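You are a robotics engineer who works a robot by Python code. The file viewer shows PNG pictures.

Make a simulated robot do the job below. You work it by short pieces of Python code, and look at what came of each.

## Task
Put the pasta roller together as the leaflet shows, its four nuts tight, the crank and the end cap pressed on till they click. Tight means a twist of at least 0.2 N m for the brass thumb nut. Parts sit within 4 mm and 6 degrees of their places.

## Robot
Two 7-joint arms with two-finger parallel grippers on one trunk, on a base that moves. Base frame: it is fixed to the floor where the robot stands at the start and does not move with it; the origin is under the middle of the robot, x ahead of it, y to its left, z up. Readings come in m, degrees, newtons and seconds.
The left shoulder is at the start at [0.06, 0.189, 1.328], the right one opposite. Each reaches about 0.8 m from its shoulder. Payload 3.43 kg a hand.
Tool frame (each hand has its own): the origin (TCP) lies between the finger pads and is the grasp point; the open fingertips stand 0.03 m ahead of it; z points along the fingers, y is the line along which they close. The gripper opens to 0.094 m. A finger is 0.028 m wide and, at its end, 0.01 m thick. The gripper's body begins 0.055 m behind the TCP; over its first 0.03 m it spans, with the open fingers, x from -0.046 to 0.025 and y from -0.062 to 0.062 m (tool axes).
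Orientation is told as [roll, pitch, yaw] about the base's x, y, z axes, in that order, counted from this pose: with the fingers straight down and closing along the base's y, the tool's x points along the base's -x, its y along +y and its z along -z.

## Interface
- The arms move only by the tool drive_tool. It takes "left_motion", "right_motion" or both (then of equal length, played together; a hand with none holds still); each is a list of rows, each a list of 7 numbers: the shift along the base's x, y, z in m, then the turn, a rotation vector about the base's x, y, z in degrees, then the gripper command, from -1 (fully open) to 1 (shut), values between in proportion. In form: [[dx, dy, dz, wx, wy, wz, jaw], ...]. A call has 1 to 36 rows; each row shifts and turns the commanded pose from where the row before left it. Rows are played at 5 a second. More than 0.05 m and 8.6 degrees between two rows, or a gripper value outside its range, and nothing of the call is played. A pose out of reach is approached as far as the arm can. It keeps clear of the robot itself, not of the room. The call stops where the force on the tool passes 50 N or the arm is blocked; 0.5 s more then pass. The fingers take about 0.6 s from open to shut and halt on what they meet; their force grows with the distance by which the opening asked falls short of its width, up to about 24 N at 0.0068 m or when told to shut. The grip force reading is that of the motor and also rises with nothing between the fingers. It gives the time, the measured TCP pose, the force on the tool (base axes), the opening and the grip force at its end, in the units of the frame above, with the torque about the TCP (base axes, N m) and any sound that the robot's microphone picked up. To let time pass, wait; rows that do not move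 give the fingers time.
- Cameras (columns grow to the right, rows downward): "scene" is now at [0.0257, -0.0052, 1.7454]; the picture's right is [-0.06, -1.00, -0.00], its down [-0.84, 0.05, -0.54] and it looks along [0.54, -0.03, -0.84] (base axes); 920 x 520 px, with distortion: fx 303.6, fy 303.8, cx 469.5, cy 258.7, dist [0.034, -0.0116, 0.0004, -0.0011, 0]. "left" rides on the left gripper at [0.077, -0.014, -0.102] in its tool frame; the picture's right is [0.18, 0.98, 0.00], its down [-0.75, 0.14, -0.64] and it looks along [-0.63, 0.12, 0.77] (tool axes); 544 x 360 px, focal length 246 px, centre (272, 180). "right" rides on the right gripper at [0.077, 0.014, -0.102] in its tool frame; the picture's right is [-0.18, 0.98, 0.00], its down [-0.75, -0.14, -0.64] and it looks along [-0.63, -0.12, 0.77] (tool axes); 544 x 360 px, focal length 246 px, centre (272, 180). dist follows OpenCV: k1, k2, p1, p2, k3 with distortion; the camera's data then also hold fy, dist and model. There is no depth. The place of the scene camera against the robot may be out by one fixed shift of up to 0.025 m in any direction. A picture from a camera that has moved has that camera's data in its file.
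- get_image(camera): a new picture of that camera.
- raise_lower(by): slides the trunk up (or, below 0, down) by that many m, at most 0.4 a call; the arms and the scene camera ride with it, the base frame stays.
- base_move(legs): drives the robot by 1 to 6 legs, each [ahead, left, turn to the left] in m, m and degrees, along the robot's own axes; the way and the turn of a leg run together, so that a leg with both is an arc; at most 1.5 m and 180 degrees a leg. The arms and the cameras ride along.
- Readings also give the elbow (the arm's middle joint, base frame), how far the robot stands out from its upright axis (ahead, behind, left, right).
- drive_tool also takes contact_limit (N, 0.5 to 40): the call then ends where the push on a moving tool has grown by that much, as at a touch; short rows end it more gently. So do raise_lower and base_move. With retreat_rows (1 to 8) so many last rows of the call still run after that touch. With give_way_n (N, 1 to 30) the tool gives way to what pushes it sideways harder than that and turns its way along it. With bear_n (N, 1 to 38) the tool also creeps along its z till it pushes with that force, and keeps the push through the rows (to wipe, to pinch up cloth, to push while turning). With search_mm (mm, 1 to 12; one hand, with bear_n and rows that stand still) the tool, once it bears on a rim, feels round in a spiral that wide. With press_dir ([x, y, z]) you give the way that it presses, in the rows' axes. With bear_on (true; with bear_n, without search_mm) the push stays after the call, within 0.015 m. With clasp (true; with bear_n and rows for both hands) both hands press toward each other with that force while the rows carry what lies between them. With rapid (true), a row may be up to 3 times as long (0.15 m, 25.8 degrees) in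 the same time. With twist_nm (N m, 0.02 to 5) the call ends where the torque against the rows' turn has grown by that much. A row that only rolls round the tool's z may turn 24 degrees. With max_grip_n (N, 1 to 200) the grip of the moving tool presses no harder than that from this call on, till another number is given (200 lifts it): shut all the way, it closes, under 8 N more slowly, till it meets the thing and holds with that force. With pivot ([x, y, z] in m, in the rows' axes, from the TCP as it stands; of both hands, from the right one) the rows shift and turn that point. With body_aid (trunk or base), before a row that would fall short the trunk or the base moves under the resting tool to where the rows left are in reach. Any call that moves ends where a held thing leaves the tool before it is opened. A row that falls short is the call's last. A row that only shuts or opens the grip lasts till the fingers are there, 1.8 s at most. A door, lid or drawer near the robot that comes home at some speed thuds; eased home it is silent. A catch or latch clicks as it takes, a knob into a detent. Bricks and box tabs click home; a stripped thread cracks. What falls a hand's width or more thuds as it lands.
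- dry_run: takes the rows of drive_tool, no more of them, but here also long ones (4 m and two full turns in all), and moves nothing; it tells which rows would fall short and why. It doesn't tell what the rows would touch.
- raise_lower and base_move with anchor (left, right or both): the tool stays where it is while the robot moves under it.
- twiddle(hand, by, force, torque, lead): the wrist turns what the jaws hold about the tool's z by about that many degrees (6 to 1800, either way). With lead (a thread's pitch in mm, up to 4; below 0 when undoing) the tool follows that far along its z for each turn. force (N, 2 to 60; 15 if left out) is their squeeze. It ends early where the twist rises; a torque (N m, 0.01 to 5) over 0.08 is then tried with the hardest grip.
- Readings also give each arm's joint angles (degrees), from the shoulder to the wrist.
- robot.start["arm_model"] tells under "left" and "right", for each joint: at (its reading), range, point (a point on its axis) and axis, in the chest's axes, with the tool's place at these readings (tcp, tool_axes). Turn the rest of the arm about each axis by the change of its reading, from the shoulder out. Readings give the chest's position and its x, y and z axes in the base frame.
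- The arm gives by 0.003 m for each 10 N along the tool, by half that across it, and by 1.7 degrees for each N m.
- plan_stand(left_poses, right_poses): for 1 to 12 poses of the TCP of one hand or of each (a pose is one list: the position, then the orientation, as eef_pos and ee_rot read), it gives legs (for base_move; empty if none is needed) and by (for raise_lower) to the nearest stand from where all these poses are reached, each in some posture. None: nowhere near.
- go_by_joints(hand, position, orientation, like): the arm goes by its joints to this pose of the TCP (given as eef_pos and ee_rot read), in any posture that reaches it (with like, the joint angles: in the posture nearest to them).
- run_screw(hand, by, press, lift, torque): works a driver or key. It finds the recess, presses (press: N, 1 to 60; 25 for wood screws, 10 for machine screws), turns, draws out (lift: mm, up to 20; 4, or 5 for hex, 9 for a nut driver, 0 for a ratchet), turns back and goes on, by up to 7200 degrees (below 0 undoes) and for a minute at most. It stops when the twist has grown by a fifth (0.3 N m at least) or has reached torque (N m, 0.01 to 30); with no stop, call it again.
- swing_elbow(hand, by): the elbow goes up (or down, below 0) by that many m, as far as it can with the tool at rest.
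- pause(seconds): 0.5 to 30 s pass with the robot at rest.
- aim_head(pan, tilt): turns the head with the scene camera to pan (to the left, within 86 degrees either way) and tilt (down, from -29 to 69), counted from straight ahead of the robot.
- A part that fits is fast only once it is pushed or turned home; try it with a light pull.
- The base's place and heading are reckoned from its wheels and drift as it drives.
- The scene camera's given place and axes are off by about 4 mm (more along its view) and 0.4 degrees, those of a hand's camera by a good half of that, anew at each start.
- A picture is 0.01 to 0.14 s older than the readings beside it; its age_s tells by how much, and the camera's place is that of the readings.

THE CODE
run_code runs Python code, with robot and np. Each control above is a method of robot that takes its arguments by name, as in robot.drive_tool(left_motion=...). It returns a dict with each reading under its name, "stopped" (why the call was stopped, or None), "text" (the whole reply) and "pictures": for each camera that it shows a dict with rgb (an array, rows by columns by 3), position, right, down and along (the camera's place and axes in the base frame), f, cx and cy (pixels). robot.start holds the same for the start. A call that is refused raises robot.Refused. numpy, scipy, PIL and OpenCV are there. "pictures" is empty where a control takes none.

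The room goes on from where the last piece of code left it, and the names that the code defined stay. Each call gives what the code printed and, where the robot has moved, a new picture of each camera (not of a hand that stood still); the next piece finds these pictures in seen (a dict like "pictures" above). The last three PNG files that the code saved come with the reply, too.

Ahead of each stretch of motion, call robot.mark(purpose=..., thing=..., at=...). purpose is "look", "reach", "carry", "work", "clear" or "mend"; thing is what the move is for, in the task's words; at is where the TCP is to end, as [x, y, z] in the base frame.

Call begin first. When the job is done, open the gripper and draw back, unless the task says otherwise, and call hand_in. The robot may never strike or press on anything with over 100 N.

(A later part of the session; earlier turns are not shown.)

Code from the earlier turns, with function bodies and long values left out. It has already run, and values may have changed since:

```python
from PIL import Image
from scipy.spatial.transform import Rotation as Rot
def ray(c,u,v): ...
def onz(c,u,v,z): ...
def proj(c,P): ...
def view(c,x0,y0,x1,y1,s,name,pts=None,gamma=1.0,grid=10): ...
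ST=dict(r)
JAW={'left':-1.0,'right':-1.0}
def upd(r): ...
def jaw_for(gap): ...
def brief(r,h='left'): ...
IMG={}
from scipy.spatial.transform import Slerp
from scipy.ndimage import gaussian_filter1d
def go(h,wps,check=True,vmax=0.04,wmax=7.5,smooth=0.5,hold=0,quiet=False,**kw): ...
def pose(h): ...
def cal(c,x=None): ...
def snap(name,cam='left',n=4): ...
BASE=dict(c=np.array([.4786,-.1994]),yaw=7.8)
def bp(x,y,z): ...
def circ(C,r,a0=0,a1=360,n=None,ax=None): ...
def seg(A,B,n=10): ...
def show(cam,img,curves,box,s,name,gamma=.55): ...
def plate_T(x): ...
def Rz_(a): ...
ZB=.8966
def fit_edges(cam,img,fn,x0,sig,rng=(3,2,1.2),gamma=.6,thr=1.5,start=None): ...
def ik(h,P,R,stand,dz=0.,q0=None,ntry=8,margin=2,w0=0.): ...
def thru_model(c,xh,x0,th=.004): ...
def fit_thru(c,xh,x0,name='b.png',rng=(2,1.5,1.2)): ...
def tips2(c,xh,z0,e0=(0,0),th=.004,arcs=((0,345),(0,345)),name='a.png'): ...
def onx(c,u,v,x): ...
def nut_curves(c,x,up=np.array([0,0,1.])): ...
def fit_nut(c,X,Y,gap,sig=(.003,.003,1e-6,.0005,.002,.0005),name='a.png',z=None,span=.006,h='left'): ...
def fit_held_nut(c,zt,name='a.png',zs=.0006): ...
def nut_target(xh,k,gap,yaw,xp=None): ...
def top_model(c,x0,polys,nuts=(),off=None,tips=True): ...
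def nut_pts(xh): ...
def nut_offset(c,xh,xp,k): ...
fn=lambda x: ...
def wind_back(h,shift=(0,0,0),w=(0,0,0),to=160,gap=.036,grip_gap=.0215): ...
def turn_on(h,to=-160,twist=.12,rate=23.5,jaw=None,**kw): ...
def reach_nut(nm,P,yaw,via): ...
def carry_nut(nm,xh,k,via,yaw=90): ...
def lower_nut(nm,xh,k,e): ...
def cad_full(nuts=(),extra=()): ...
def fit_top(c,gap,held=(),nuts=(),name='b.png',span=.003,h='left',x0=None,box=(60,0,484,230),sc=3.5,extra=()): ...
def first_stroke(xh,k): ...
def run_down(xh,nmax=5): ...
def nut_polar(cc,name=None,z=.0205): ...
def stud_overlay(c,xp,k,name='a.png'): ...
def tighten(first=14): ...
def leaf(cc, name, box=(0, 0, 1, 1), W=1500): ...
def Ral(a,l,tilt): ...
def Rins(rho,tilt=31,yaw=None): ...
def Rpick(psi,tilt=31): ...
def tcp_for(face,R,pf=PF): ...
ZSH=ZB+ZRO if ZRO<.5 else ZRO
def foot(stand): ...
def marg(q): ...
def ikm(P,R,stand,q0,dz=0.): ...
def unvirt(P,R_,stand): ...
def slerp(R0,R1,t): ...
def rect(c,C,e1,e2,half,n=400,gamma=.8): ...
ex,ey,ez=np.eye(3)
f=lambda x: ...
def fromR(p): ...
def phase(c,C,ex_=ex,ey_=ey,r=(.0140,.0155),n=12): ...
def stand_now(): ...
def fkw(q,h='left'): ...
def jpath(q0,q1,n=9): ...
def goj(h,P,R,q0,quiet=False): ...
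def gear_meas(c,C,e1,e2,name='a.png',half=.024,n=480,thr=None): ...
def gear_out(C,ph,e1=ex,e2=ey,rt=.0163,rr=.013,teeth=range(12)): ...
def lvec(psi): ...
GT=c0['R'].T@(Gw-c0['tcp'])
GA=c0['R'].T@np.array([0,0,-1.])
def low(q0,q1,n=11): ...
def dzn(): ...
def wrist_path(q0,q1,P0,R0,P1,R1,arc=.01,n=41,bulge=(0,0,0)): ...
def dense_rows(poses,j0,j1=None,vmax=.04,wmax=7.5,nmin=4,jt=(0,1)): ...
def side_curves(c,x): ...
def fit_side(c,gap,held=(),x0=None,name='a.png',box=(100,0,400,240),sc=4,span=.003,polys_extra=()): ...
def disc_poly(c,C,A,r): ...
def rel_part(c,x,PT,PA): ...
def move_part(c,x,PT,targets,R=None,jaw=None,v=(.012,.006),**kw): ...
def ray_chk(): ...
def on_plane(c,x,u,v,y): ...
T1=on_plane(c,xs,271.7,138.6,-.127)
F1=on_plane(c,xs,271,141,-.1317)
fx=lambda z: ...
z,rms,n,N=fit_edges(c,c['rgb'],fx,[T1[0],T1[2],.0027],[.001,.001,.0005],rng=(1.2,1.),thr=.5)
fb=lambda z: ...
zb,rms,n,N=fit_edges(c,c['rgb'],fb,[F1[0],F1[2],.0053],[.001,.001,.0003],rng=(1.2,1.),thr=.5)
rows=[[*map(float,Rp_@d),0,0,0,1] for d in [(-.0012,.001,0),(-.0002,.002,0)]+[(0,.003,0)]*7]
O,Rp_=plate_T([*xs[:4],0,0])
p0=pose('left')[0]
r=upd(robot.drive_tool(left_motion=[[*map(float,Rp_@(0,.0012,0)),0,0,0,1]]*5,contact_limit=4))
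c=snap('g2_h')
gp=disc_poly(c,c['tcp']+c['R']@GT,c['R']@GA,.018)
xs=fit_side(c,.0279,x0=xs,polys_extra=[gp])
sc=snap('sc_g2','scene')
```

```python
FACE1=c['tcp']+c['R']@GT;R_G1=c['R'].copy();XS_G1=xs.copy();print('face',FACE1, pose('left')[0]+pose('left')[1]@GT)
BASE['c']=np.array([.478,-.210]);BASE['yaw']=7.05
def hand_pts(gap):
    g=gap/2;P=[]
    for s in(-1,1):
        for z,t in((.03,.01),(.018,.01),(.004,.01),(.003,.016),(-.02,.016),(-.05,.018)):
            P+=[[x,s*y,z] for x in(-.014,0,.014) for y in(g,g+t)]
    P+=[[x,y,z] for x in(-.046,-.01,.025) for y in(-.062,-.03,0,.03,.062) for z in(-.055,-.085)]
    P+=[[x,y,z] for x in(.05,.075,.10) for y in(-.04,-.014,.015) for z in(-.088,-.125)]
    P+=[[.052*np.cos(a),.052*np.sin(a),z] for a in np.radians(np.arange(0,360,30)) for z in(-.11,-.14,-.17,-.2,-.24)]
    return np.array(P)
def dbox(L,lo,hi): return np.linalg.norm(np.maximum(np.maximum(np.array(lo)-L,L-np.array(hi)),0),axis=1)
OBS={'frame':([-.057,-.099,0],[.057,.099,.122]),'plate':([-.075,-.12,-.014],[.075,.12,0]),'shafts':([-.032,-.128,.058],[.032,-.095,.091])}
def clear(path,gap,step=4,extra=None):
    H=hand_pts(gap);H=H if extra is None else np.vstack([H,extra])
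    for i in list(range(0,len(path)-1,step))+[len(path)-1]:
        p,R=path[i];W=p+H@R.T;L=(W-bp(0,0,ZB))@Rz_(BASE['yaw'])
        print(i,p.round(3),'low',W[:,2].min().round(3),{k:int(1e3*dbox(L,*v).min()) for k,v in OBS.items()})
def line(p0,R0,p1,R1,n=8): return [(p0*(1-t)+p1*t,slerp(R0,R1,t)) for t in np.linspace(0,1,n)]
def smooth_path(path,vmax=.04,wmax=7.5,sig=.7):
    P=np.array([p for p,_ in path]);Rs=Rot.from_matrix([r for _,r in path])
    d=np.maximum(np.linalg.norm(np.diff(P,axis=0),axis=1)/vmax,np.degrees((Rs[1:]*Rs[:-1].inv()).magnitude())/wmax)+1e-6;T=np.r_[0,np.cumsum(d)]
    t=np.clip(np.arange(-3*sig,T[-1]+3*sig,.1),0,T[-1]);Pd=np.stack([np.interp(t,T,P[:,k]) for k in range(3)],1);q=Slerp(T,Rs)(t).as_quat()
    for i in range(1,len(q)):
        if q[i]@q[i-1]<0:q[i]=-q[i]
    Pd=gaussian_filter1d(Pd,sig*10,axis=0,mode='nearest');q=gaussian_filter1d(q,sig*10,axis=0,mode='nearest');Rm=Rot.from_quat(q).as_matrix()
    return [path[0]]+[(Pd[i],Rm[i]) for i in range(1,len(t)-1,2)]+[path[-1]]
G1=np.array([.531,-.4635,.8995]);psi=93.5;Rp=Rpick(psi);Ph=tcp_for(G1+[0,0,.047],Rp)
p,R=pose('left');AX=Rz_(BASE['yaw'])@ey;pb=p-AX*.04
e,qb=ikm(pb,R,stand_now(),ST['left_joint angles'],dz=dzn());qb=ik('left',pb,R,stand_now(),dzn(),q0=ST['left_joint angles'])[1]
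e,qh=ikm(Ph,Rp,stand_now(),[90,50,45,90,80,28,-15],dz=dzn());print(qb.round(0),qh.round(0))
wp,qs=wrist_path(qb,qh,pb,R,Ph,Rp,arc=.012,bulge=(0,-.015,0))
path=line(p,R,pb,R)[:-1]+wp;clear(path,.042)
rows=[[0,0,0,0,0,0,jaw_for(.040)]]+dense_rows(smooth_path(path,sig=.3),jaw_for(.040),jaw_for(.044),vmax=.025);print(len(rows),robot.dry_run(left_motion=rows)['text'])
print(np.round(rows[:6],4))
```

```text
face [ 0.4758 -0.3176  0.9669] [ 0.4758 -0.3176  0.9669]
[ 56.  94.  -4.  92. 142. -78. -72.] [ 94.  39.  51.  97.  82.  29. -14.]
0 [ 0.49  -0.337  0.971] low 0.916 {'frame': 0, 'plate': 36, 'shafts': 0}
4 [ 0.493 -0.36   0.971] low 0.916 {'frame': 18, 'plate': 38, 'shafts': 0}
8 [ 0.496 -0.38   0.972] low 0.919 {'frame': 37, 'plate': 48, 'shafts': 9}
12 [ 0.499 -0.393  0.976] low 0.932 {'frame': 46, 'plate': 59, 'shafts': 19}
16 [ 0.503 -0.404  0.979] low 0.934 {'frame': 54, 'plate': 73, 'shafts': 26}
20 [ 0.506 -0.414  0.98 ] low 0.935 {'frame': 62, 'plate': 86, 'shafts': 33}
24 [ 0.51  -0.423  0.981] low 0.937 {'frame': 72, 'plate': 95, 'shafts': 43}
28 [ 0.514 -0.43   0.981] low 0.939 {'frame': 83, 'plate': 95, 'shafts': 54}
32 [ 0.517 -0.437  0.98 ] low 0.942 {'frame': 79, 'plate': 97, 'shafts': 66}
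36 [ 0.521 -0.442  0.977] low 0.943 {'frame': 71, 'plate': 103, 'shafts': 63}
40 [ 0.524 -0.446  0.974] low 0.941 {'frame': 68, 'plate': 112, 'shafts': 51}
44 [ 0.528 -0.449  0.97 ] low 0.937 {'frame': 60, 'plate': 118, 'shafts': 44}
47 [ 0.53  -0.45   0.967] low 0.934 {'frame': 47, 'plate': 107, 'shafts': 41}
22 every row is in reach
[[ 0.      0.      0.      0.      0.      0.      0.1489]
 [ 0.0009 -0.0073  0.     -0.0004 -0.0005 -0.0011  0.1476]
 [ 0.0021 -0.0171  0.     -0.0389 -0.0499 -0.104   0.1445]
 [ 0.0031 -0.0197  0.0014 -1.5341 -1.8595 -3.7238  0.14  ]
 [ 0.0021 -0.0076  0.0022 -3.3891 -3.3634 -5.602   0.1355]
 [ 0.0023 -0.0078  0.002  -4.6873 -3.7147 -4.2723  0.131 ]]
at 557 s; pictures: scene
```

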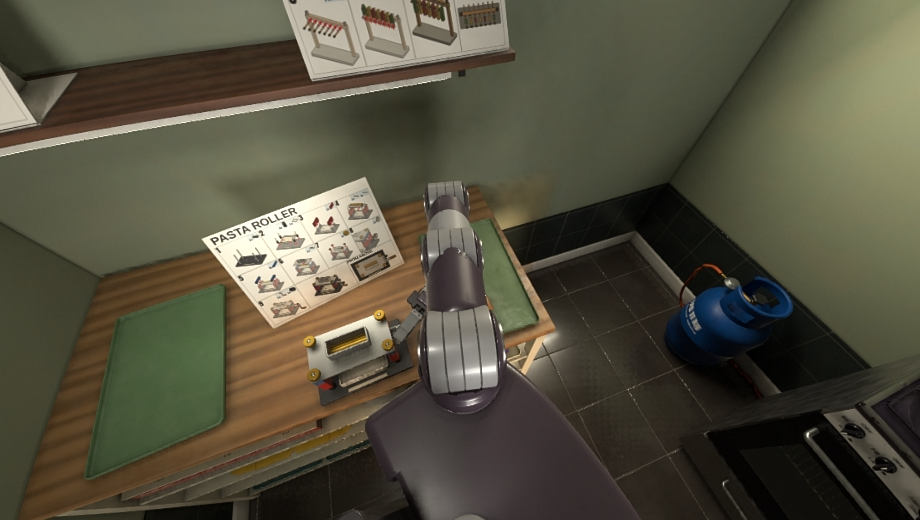

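```python
robot.mark(purpose='clear',thing='gear',at=[float(v) for v in pb])
J=jaw_for(.044)
r=upd(robot.drive_tool(left_motion=[[0,0,0,0,0,0,jaw_for(.039)]]+[[*map(float,-AX*d),0,0,0,j] for d,j in((.007,jaw_for(.040)),(.015,jaw_for(.041)),(.013,J),(.005,J))]));JAW['left']=J;brief(r,'left')
c=snap('g2_i');xs=fit_side(c,.044,x0=xs,name='b.png')
O,Rp_=plate_T(xs)
Image.fromarray(rect(c,O+Rp_@[0,-.1085,.0745],Rp_[:,0],Rp_[:,2],.04,900,gamma=.55)).save('a.png')
```

```text
stop: None | t 558.4 | pos [0.4953, -0.3769, 0.9744] rot [79.4, -16.8, 39.8] F [-0.1, -0.5, -0.7] T [0.02, -0.01, 0.0] gap 0.044 gf 0.0 q [55.4, 93.7, -4.0, 91.7, 142.4, -78.7, -72.0]
   > left joints allow a turn about the tool's z of: [100.0, -240.0]
side [ 477.75 -211.1     7.01  893.75   -0.68    0.45] 0.36 101 114
at 558 s; pictures: scene, left, b.png, a.png
```

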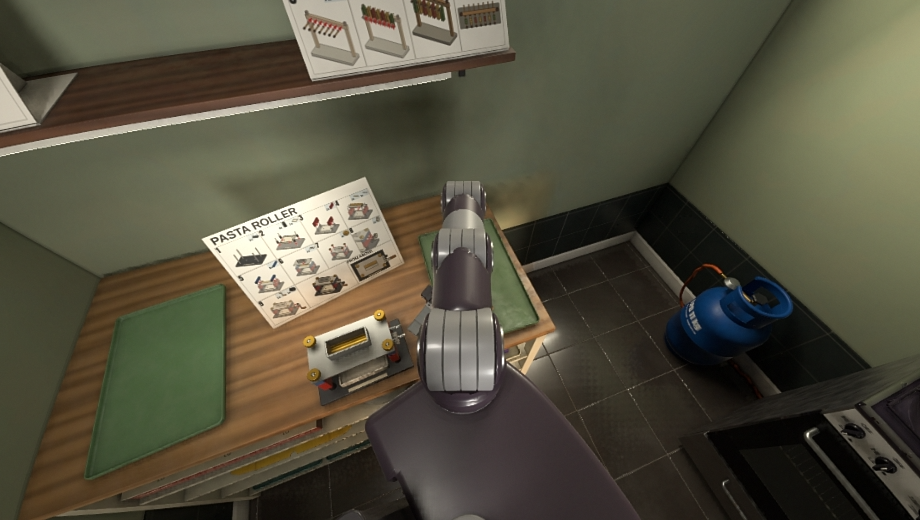

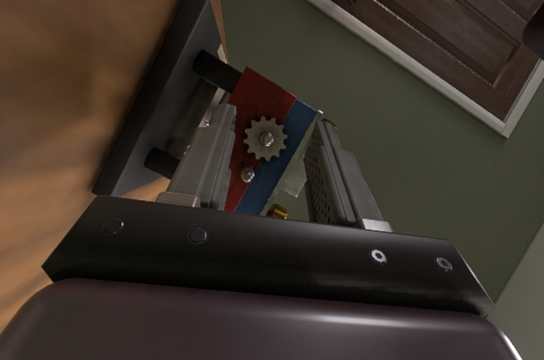

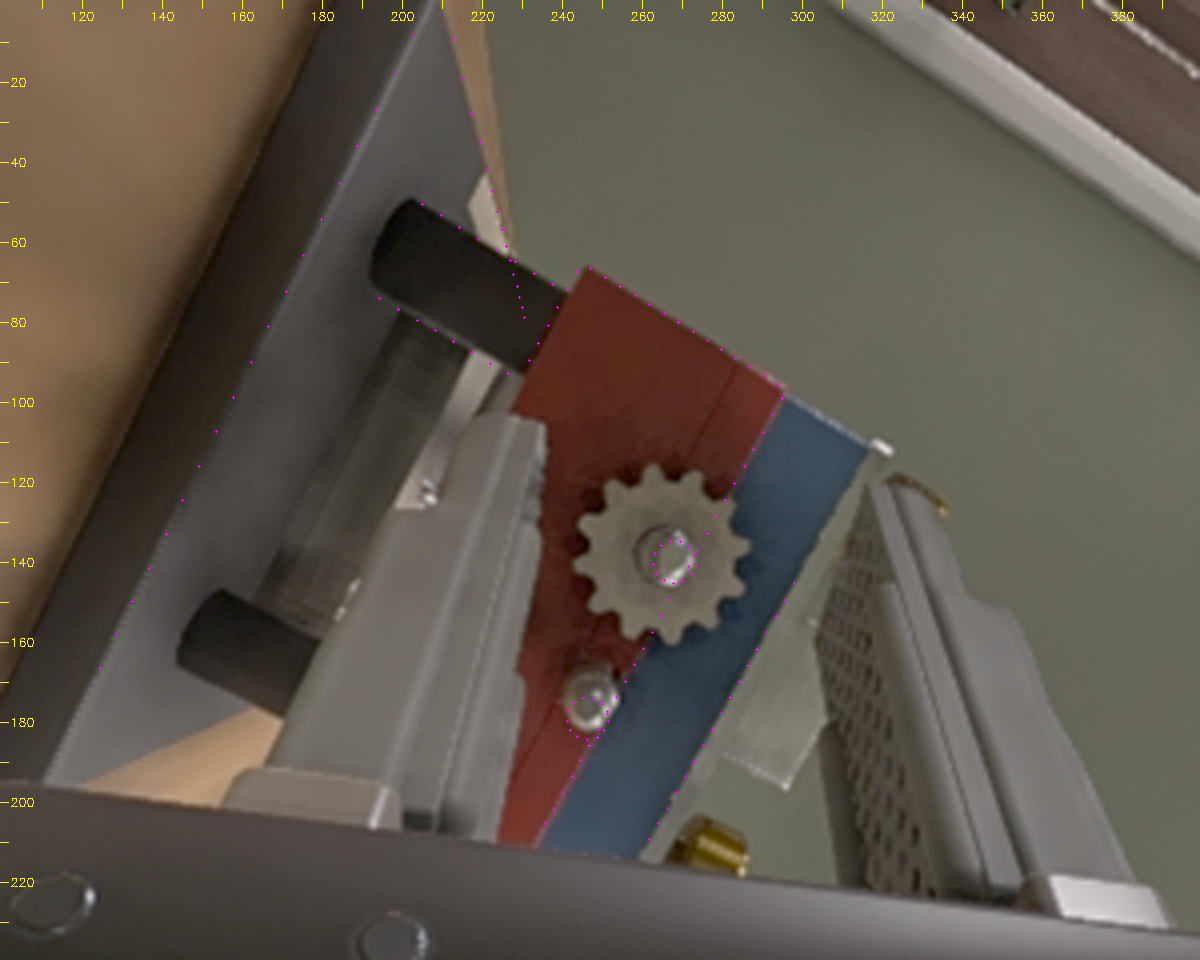

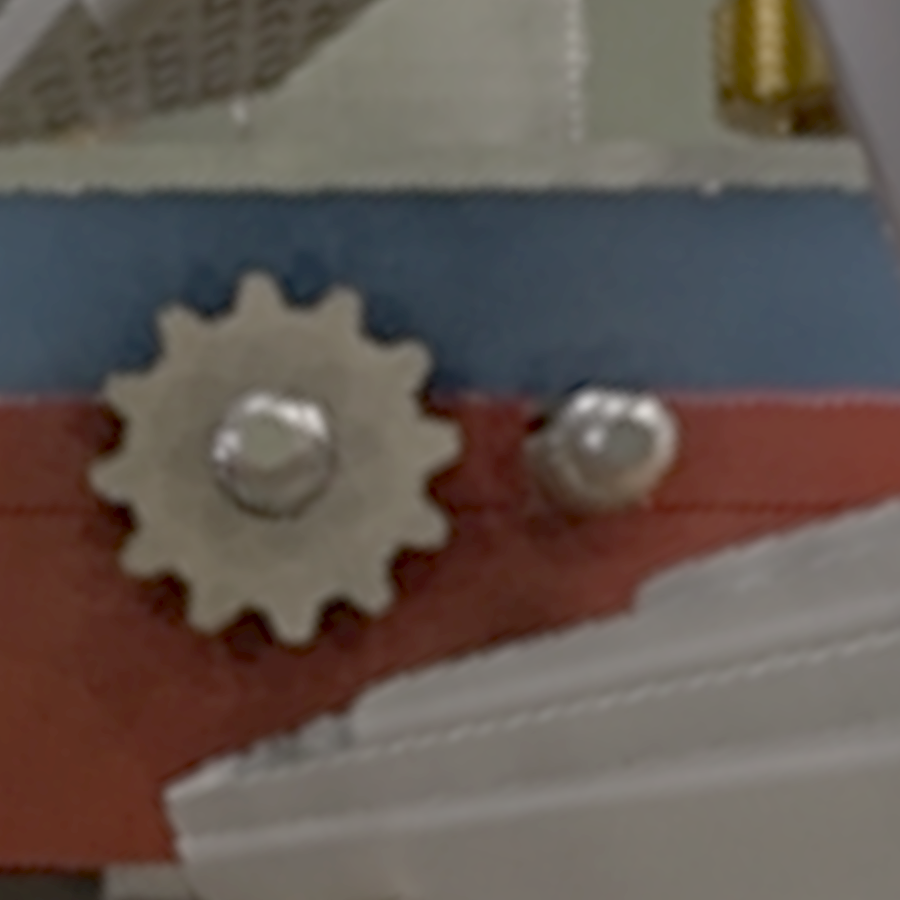

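```python
print('phase',phase(c,on_plane(c,xs,265.5,138.3,-.1085)@Rp_.T+O,Rp_[:,0],Rp_[:,2]))
p,R=pose('left')
wp,qs=wrist_path(ST['left_joint angles'],qh,p,R,Ph,Rp,arc=.012,bulge=(0,-.015,0))
rows=dense_rows(wp,JAW['left']);t=robot.dry_run(left_motion=rows)['text'];print(len(rows),t);assert 'every row' in t
robot.mark(purpose='reach',thing='gear',at=[float(v) for v in tcp_for(G1,Rp)])
r=upd(robot.drive_tool(left_motion=rows));brief(r,'left')
c=snap('g1_a');view(c,0,0,544,360,2.4,'b.png',gamma=.8,grid=20,pts=proj(c,G1))
G1m,ph1=gear_meas(c,G1,ex,ey,half=.026);print(G1m)
```

```text
phase 6.14081520755703
20 every row is in reach
stop: None | t 562.8 | pos [0.5278, -0.4505, 0.9663] rot [-0.3, 31.2, 93.5] F [-0.1, 0.8, -0.6] T [0.05, -0.01, 0.0] gap 0.044 gf 0.1 q [94.3, 38.6, 51.6, 97.2, 83.6, 29.5, -15.0]
   > left joints allow a turn about the tool's z of: [190.0, -200.0]
centre [2.35 4.21] bore [2.41 4.15] bore d 10.69 r_eq 14.58 tip 16.34 phase -11.58
[ 0.5334 -0.4593  0.8995]
at 563 s; pictures: scene, left, b.png, a.png
```

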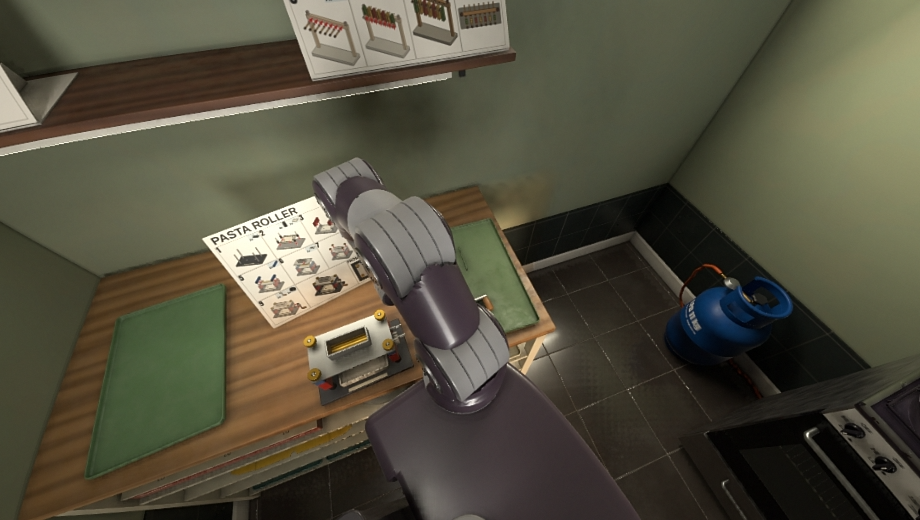

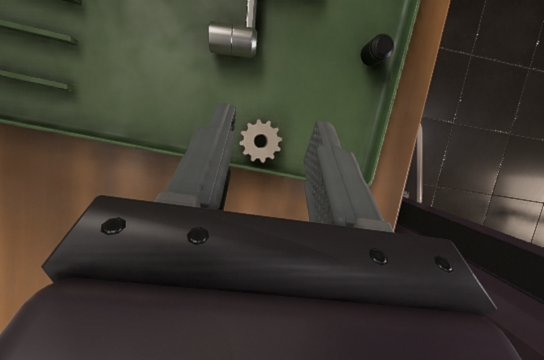

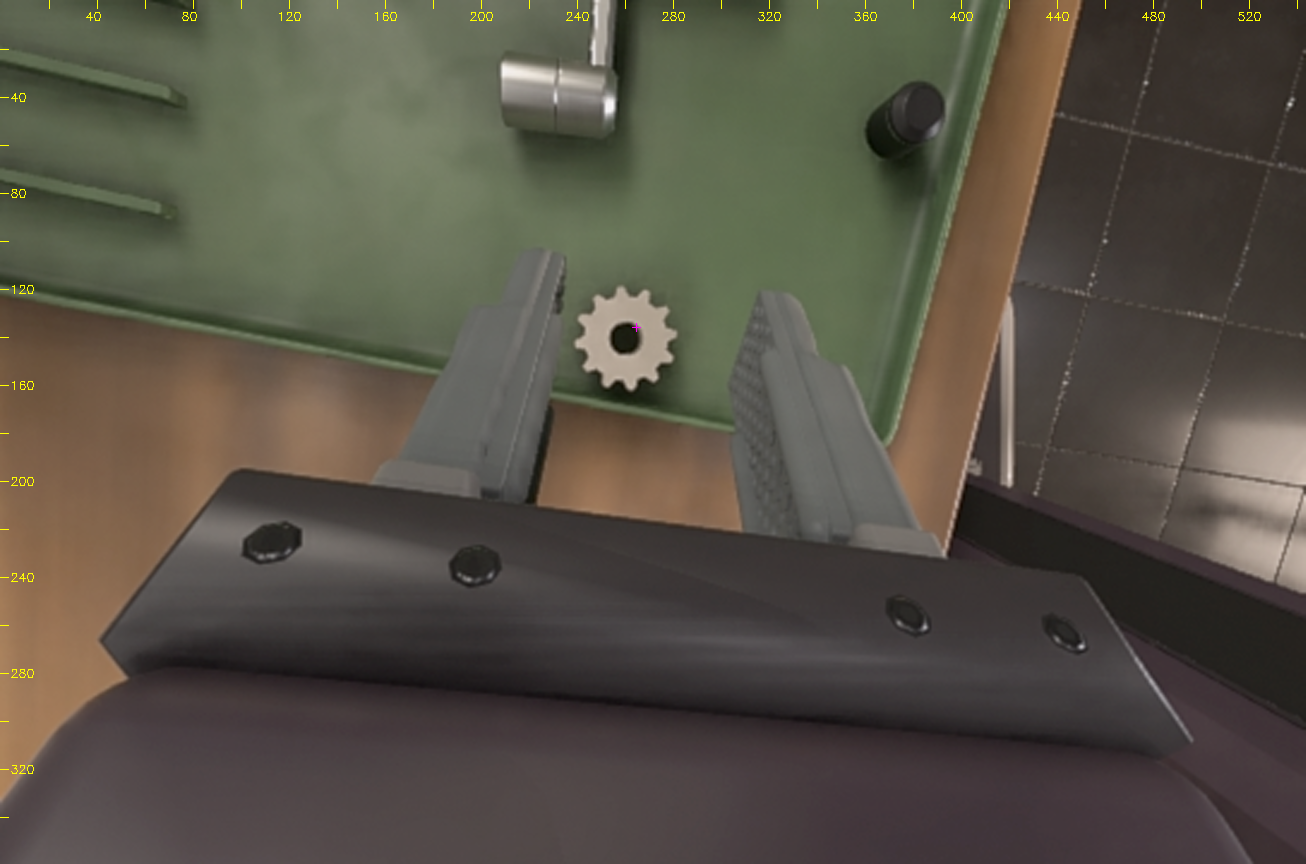

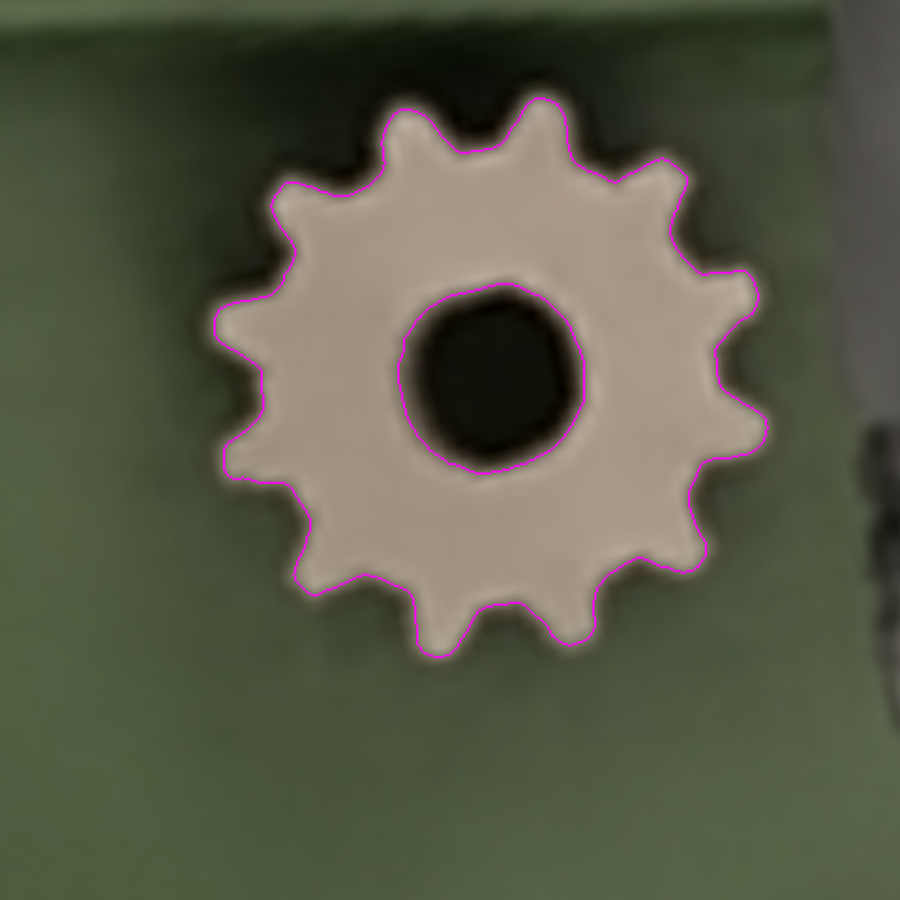

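```python
psi=93.4;Rp=Rpick(psi);Pp=tcp_for(G1m+[0,0,.0005]-.0005*lvec(psi),Rp)
robot.mark(purpose='reach',thing='gear',at=[float(v) for v in Pp])
r=go('left',[(Pp+[0,0,.024],Rp,jaw_for(.044),.012),(Pp,Rp,jaw_for(.044),.007)],contact_limit=5)
print(Pp,pose('left')[0]-Pp)
c=snap('g1_b');Gb,ph=gear_meas(c,G1m,ex,ey,half=.021);gt=c['R'].T@(Gb-c['tcp']);print(Gb,'tool',gt)
view(c,160,50,400,230,5,'b.png',gamma=.8)
```

```text
stop: None | t 565.1 | pos [0.5322, -0.4474, 0.9182] rot [-0.3, 31.2, 93.0] F [0.3, 0.4, -0.6] T [0.0, 0.01, -0.01] gap 0.044 gf 0.1 q [94.2, 48.6, 52.6, 87.2, 84.6, 29.4, -16.7]
   > left joints allow a turn about the tool's z of: [180.0, -210.0]
[ 0.5326 -0.4466  0.9201] [-0.0015 -0.0003 -0.0025]
centre [-1.74 -0.95] bore [-1.57 -0.83] bore d 10.67 r_eq 14.44 tip 16.17 phase -11.44
[ 0.5316 -0.4602  0.8995] tool [0.0022 0.0002 0.0224]
at 565 s; pictures: scene, left, a.png, b.png
```

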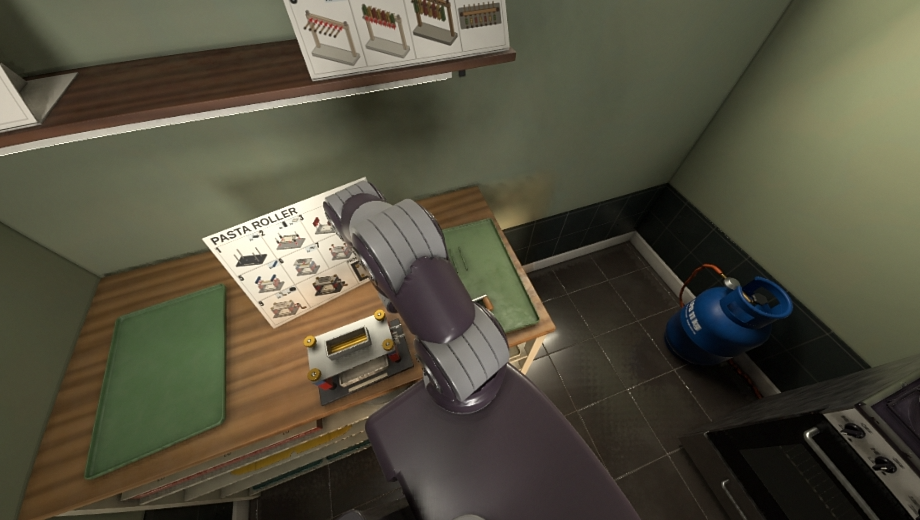

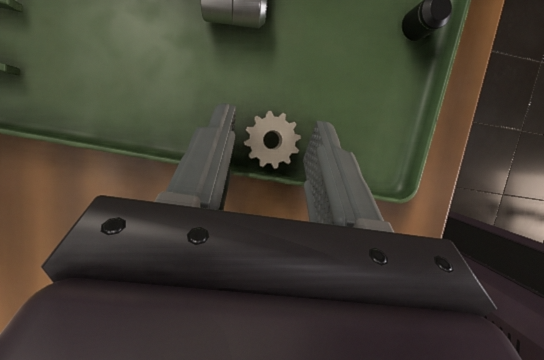

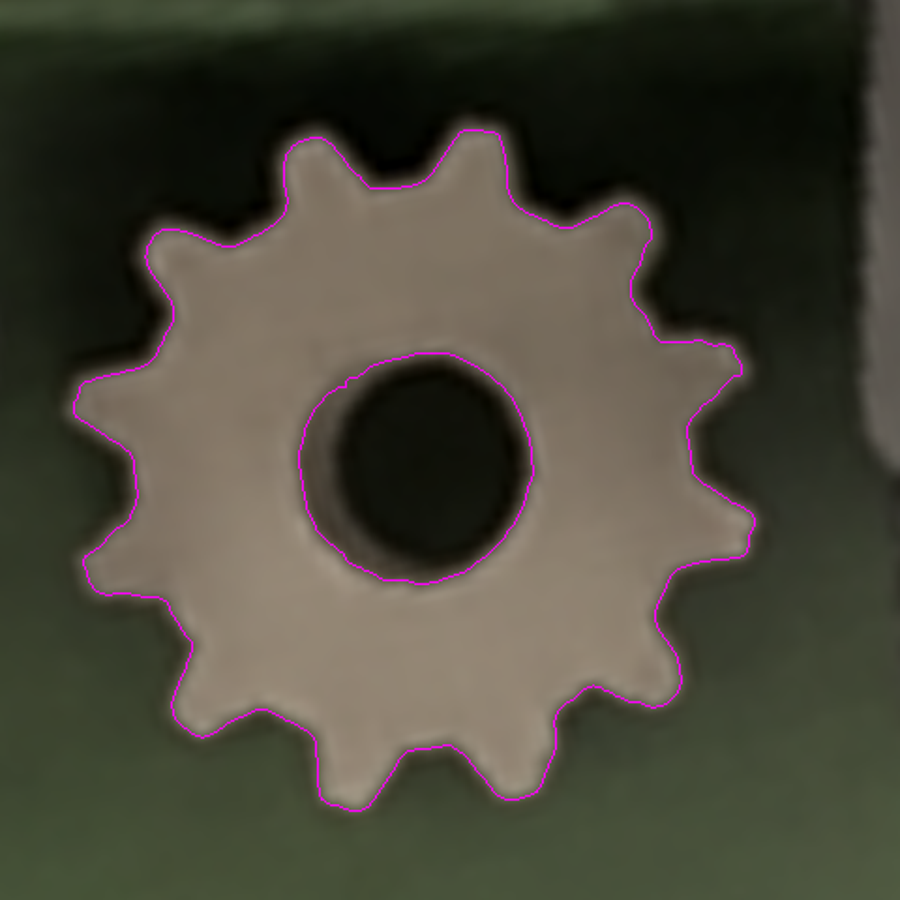

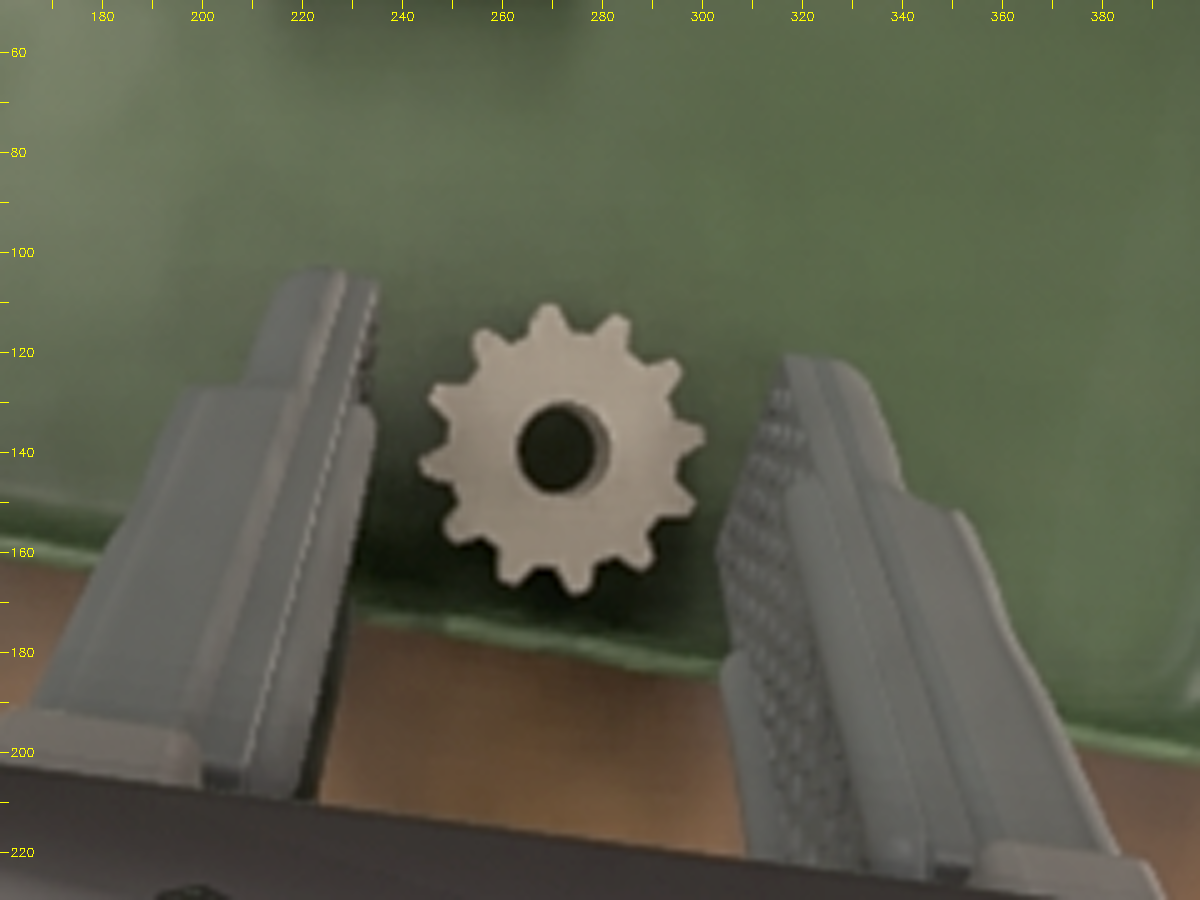

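```python
r=upd(robot.drive_tool(left_motion=[[0,.0006,.002,0,0,0,JAW['left']],[0,0,0,0,0,0,1]]));JAW['left']=1;brief(r,'left')
c0=snap('g1_c')
if .026<r['left_finger_gap']<.034:
    p,R=pose('left');robot.mark(purpose='carry',thing='gear',at=[float(v) for v in tcp_for(bp(.015,-.109,ZSH-.004),Rins(66))])
    r=go('left',[(p+[0,0,.05],R,None)],vmax=.025)
c=snap('g1_d');view(c0,190,70,350,210,5,'a.png',gamma=.8);view(c,190,70,350,210,5,'b.png',gamma=.8)
```

```text
stop: None | t 565.8 | pos [0.5315, -0.4467, 0.9206] rot [0.2, 31.1, 93.2] F [0.5, -0.2, 0.2] T [0.0, -0.02, -0.02] gap 0.0281 gf 23.8 q [94.2, 48.3, 52.2, 87.9, 84.0, 29.2, -15.9]
   > left joints allow a turn about the tool's z of: [180.0, -210.0]
stop: None | t 567.0 | pos [0.5326, -0.448, 0.9712] rot [0.2, 31.1, 93.2] F [-0.1, 0.6, -0.4] T [-0.02, 0.0, 0.01] gap 0.0281 gf 23.8 q [94.1, 38.8, 49.8, 97.6, 80.4, 29.5, -11.6]
   > left joints allow a turn about the tool's z of: [190.0, -200.0]
at 567 s; pictures: scene, left, a.png, b.png
```

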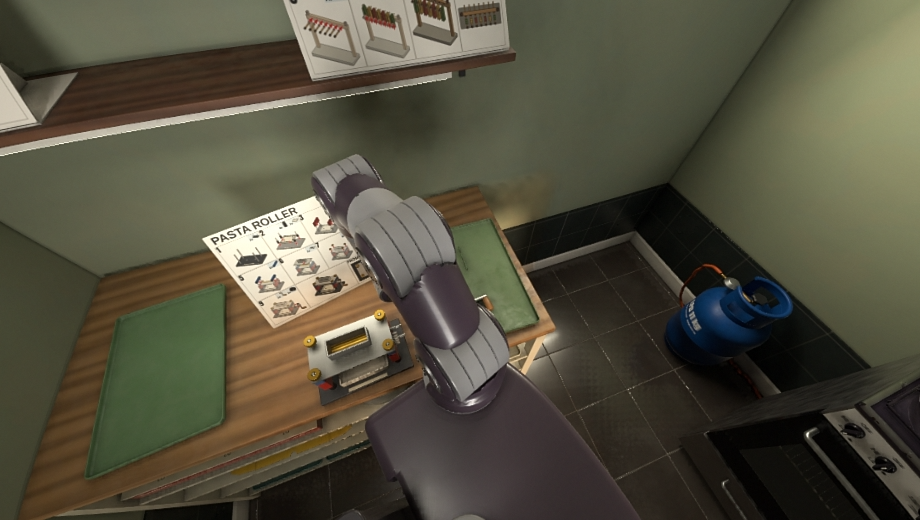

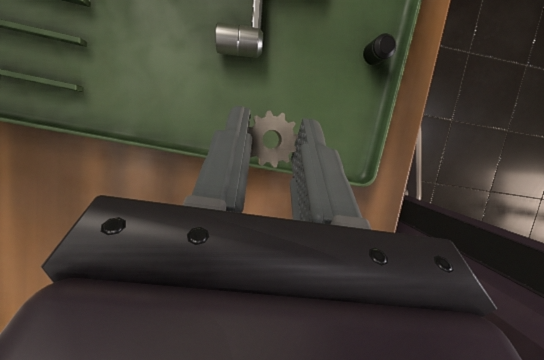

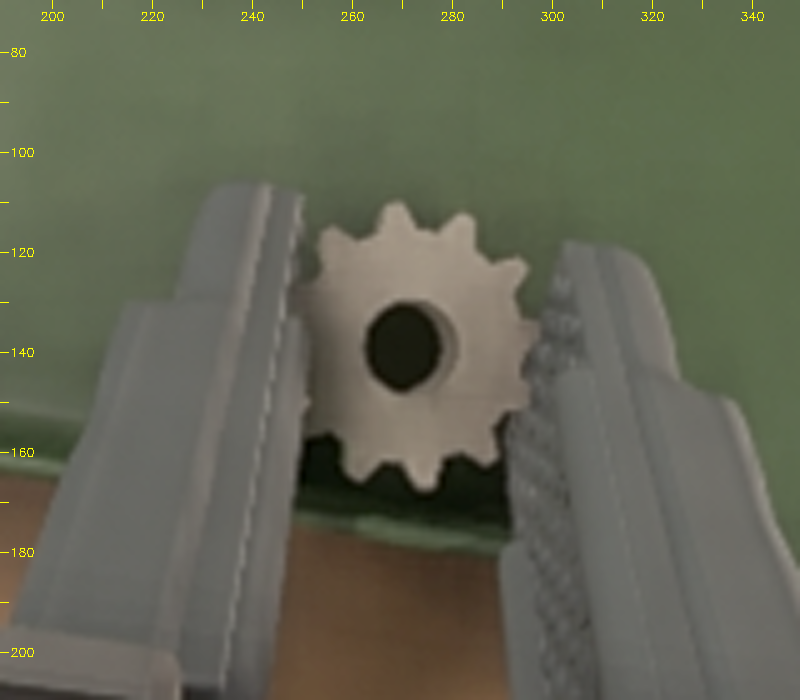

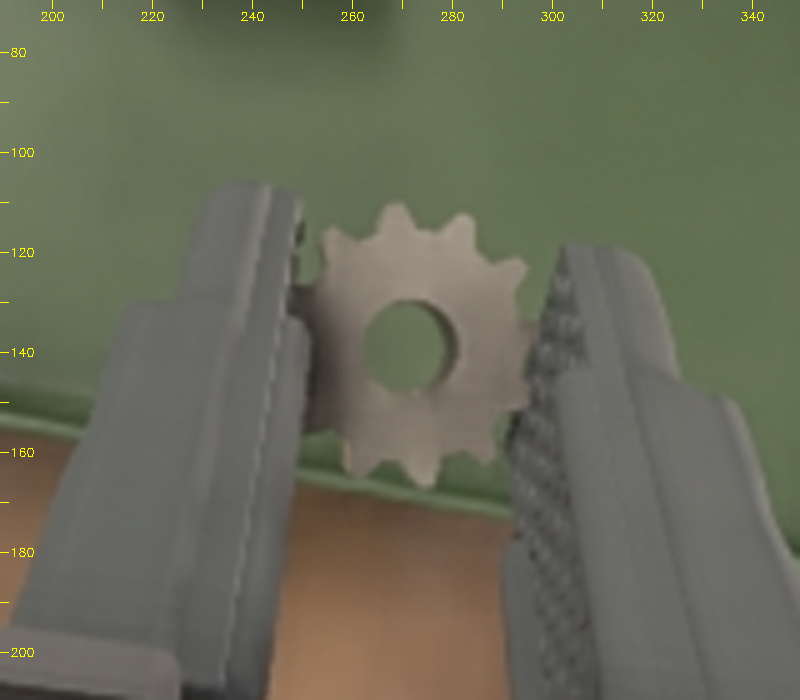

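```python
def fit_held_gear(c,PT,PA,ph0=15):
    R=c['R'];A=R@PA;e1=R[:,1]-A*(A@R[:,1]);e1/=np.linalg.norm(e1);e2=np.cross(-A,e1);C0=c['tcp']+R@PT
    def F(z):
        C=C0+z[0]*e1+z[1]*e2+z[2]*A;o=[]
        for k in range(12):
            a=np.radians(z[3]+30*k)
            if abs(np.sin(a))<.6: continue
            u=np.cos(a)*e1+np.sin(a)*e2;w=-np.sin(a)*e1+np.cos(a)*e2
            o+=[seg(C+.0163*u-.0004*w,C+.0163*u+.0004*w,3),seg(C+.0138*u-.0018*w,C+.0154*u-.0012*w,3),seg(C+.0138*u+.0018*w,C+.0154*u+.0012*w,3)]
            a2=a+np.radians(15);u=np.cos(a2)*e1+np.sin(a2)*e2;w=-np.sin(a2)*e1+np.cos(a2)*e2
            if abs(np.sin(a2))>.75:o.append(seg(C+.01305*u-.0006*w,C+.01305*u+.0006*w,3))
        return o
    z,rms,n,N=fit_edges(c,c['rgb'],F,[0,0,0,ph0],[.002,.002,.005,3],rng=(2,1.5,1.2));print('held gear',(z*[1e3,1e3,1e3,1]).round(2),round(rms,2),n,N)
    return R.T@(C0+z[0]*e1+z[1]*e2+z[2]*A-c['tcp']),z[3],F(z)
GT1,GA1=GT.copy(),GA.copy()
a1,p1,_=fit_held_gear(cal(IMG['g2_d']),GT1,GA1)
GA=c0['R'].T@np.array([0,0,-1.]);Gw=onz(c0,271.7,138.6,.8995);GT=c0['R'].T@(Gw-c0['tcp'])
a2,p2,cv=fit_held_gear(c,GT,GA);print(GT1,a1,a1@GA1,'|',GT,a2,a2@GA,GA)
show(c,c['rgb'],cv,(235,100,310,180),11,'a.png',gamma=.8)
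```

```text
held gear [ 0.12 -0.19 -0.12 15.01] 0.32 89 90
held gear [ 0.05 -0.22 -0.15 15.35] 0.32 88 90
[-0.0002 -0.0001  0.0247] [-0.0003 -0.      0.0245] 0.02118175038367639 | [0.0013 0.     0.0246] [0.0012 0.0001 0.0244] 0.02028279626287042 [-0.5151 -0.0048  0.8571]
at 567 s; pictures: a.png
```

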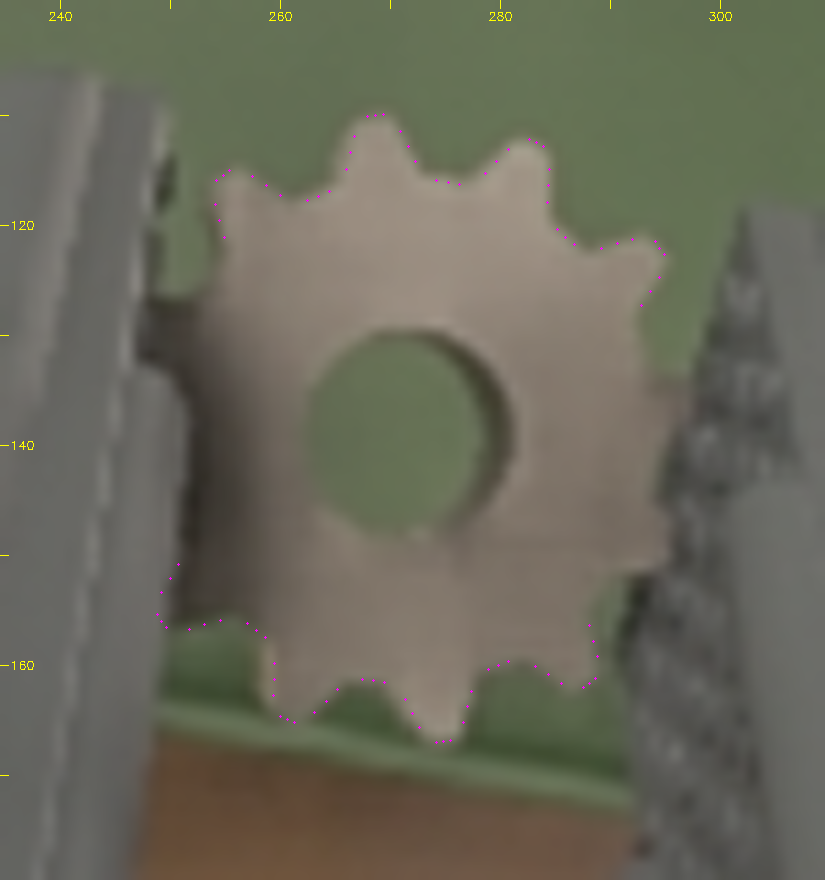

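```python
GT=a2.copy();EXP=Rz_(BASE['yaw'])@ex
FACE2=FACE1+.0295*EXP
def R_for(rho,PA):
    R=Rins(rho);a=R@PA;w=np.cross(a,AX);return Rot.from_rotvec(w).as_matrix()@R
Ri=R_for(66,GA);Pa=tcp_for(FACE2-.052*AX+[0,0,.0005],Ri,GT)
p,R=pose('left');q=ik('left',Pa,Ri,stand_now(),dzn(),q0=[56,90,3,88,140,-78,-68])[1];print(q.round(0))
wp,qs=wrist_path(ST['left_joint angles'],q,p,R,Pa,Ri,arc=.012,bulge=(0,-.02,0))
gp_=np.vstack([circ(GT+GA*d,.0165,n=9,ax=(np.array([0,1.,0]),np.cross(GA,[0,1.,0]))) for d in(0,.014)])
clear(wp,.028,step=5,extra=gp_)
rows=dense_rows(wp,1);t=robot.dry_run(left_motion=rows+[[*map(float,AX*.026),0,0,0,1]]*2)['text'];print(len(rows),t);assert 'every row' in t
robot.mark(purpose='carry',thing='gear',at=[float(v) for v in tcp_for(FACE2,Ri,GT)])
r=upd(robot.drive_tool(left_motion=rows));brief(r,'left')
c=snap('g1_e');gp=disc_poly(c,c['tcp']+c['R']@GT,c['R']@GA,.018)
xs=fit_side(c,.028,x0=[.478,-.2103,7.0,.893,0,0],polys_extra=[gp]);rel_part(c,xs,GT,GA);view(c,235,70,320,175,9,'b.png',gamma=.55)
```

```text
[ 56.  92.   1.  83. 142. -82. -72.]
0 [ 0.532 -0.446  0.97 ] low 0.936 {'frame': 45, 'plate': 109, 'shafts': 41}
5 [ 0.531 -0.447  0.976] low 0.935 {'frame': 65, 'plate': 120, 'shafts': 48}
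10 [ 0.53  -0.445  0.98 ] low 0.936 {'frame': 73, 'plate': 111, 'shafts': 65}
15 [ 0.53  -0.441  0.983] low 0.938 {'frame': 86, 'plate': 105, 'shafts': 75}
20 [ 0.529 -0.435  0.984] low 0.941 {'frame': 92, 'plate': 99, 'shafts': 63}
25 [ 0.528 -0.426  0.983] low 0.942 {'frame': 80, 'plate': 89, 'shafts': 51}
30 [ 0.528 -0.415  0.981] low 0.942 {'frame': 70, 'plate': 79, 'shafts': 41}
35 [ 0.527 -0.401  0.978] low 0.935 {'frame': 57, 'plate': 68, 'shafts': 28}
40 [ 0.526 -0.384  0.973] low 0.919 {'frame': 45, 'plate': 58, 'shafts': 16}
20 every row is in reach
stop: None | t 571.5 | pos [0.5271, -0.3864, 0.9747] rot [77.3, -20.3, 40.7] F [0.4, -0.5, 0.9] T [-0.03, 0.0, -0.01] gap 0.0281 gf 23.2 q [55.3, 95.7, -8.2, 87.6, 142.6, -81.9, -72.4]
   > left joints allow a turn about the tool's z of: [100.0, -240.0]
side [ 478.06 -208.81    6.65  893.45   -0.61    0.67] 0.47 112 119
part face (plate mm) [  14.55 -161.76   72.56] axis lean x,z deg [-0.5   0.38]
at 571 s; pictures: scene, left, a.png, b.png
```

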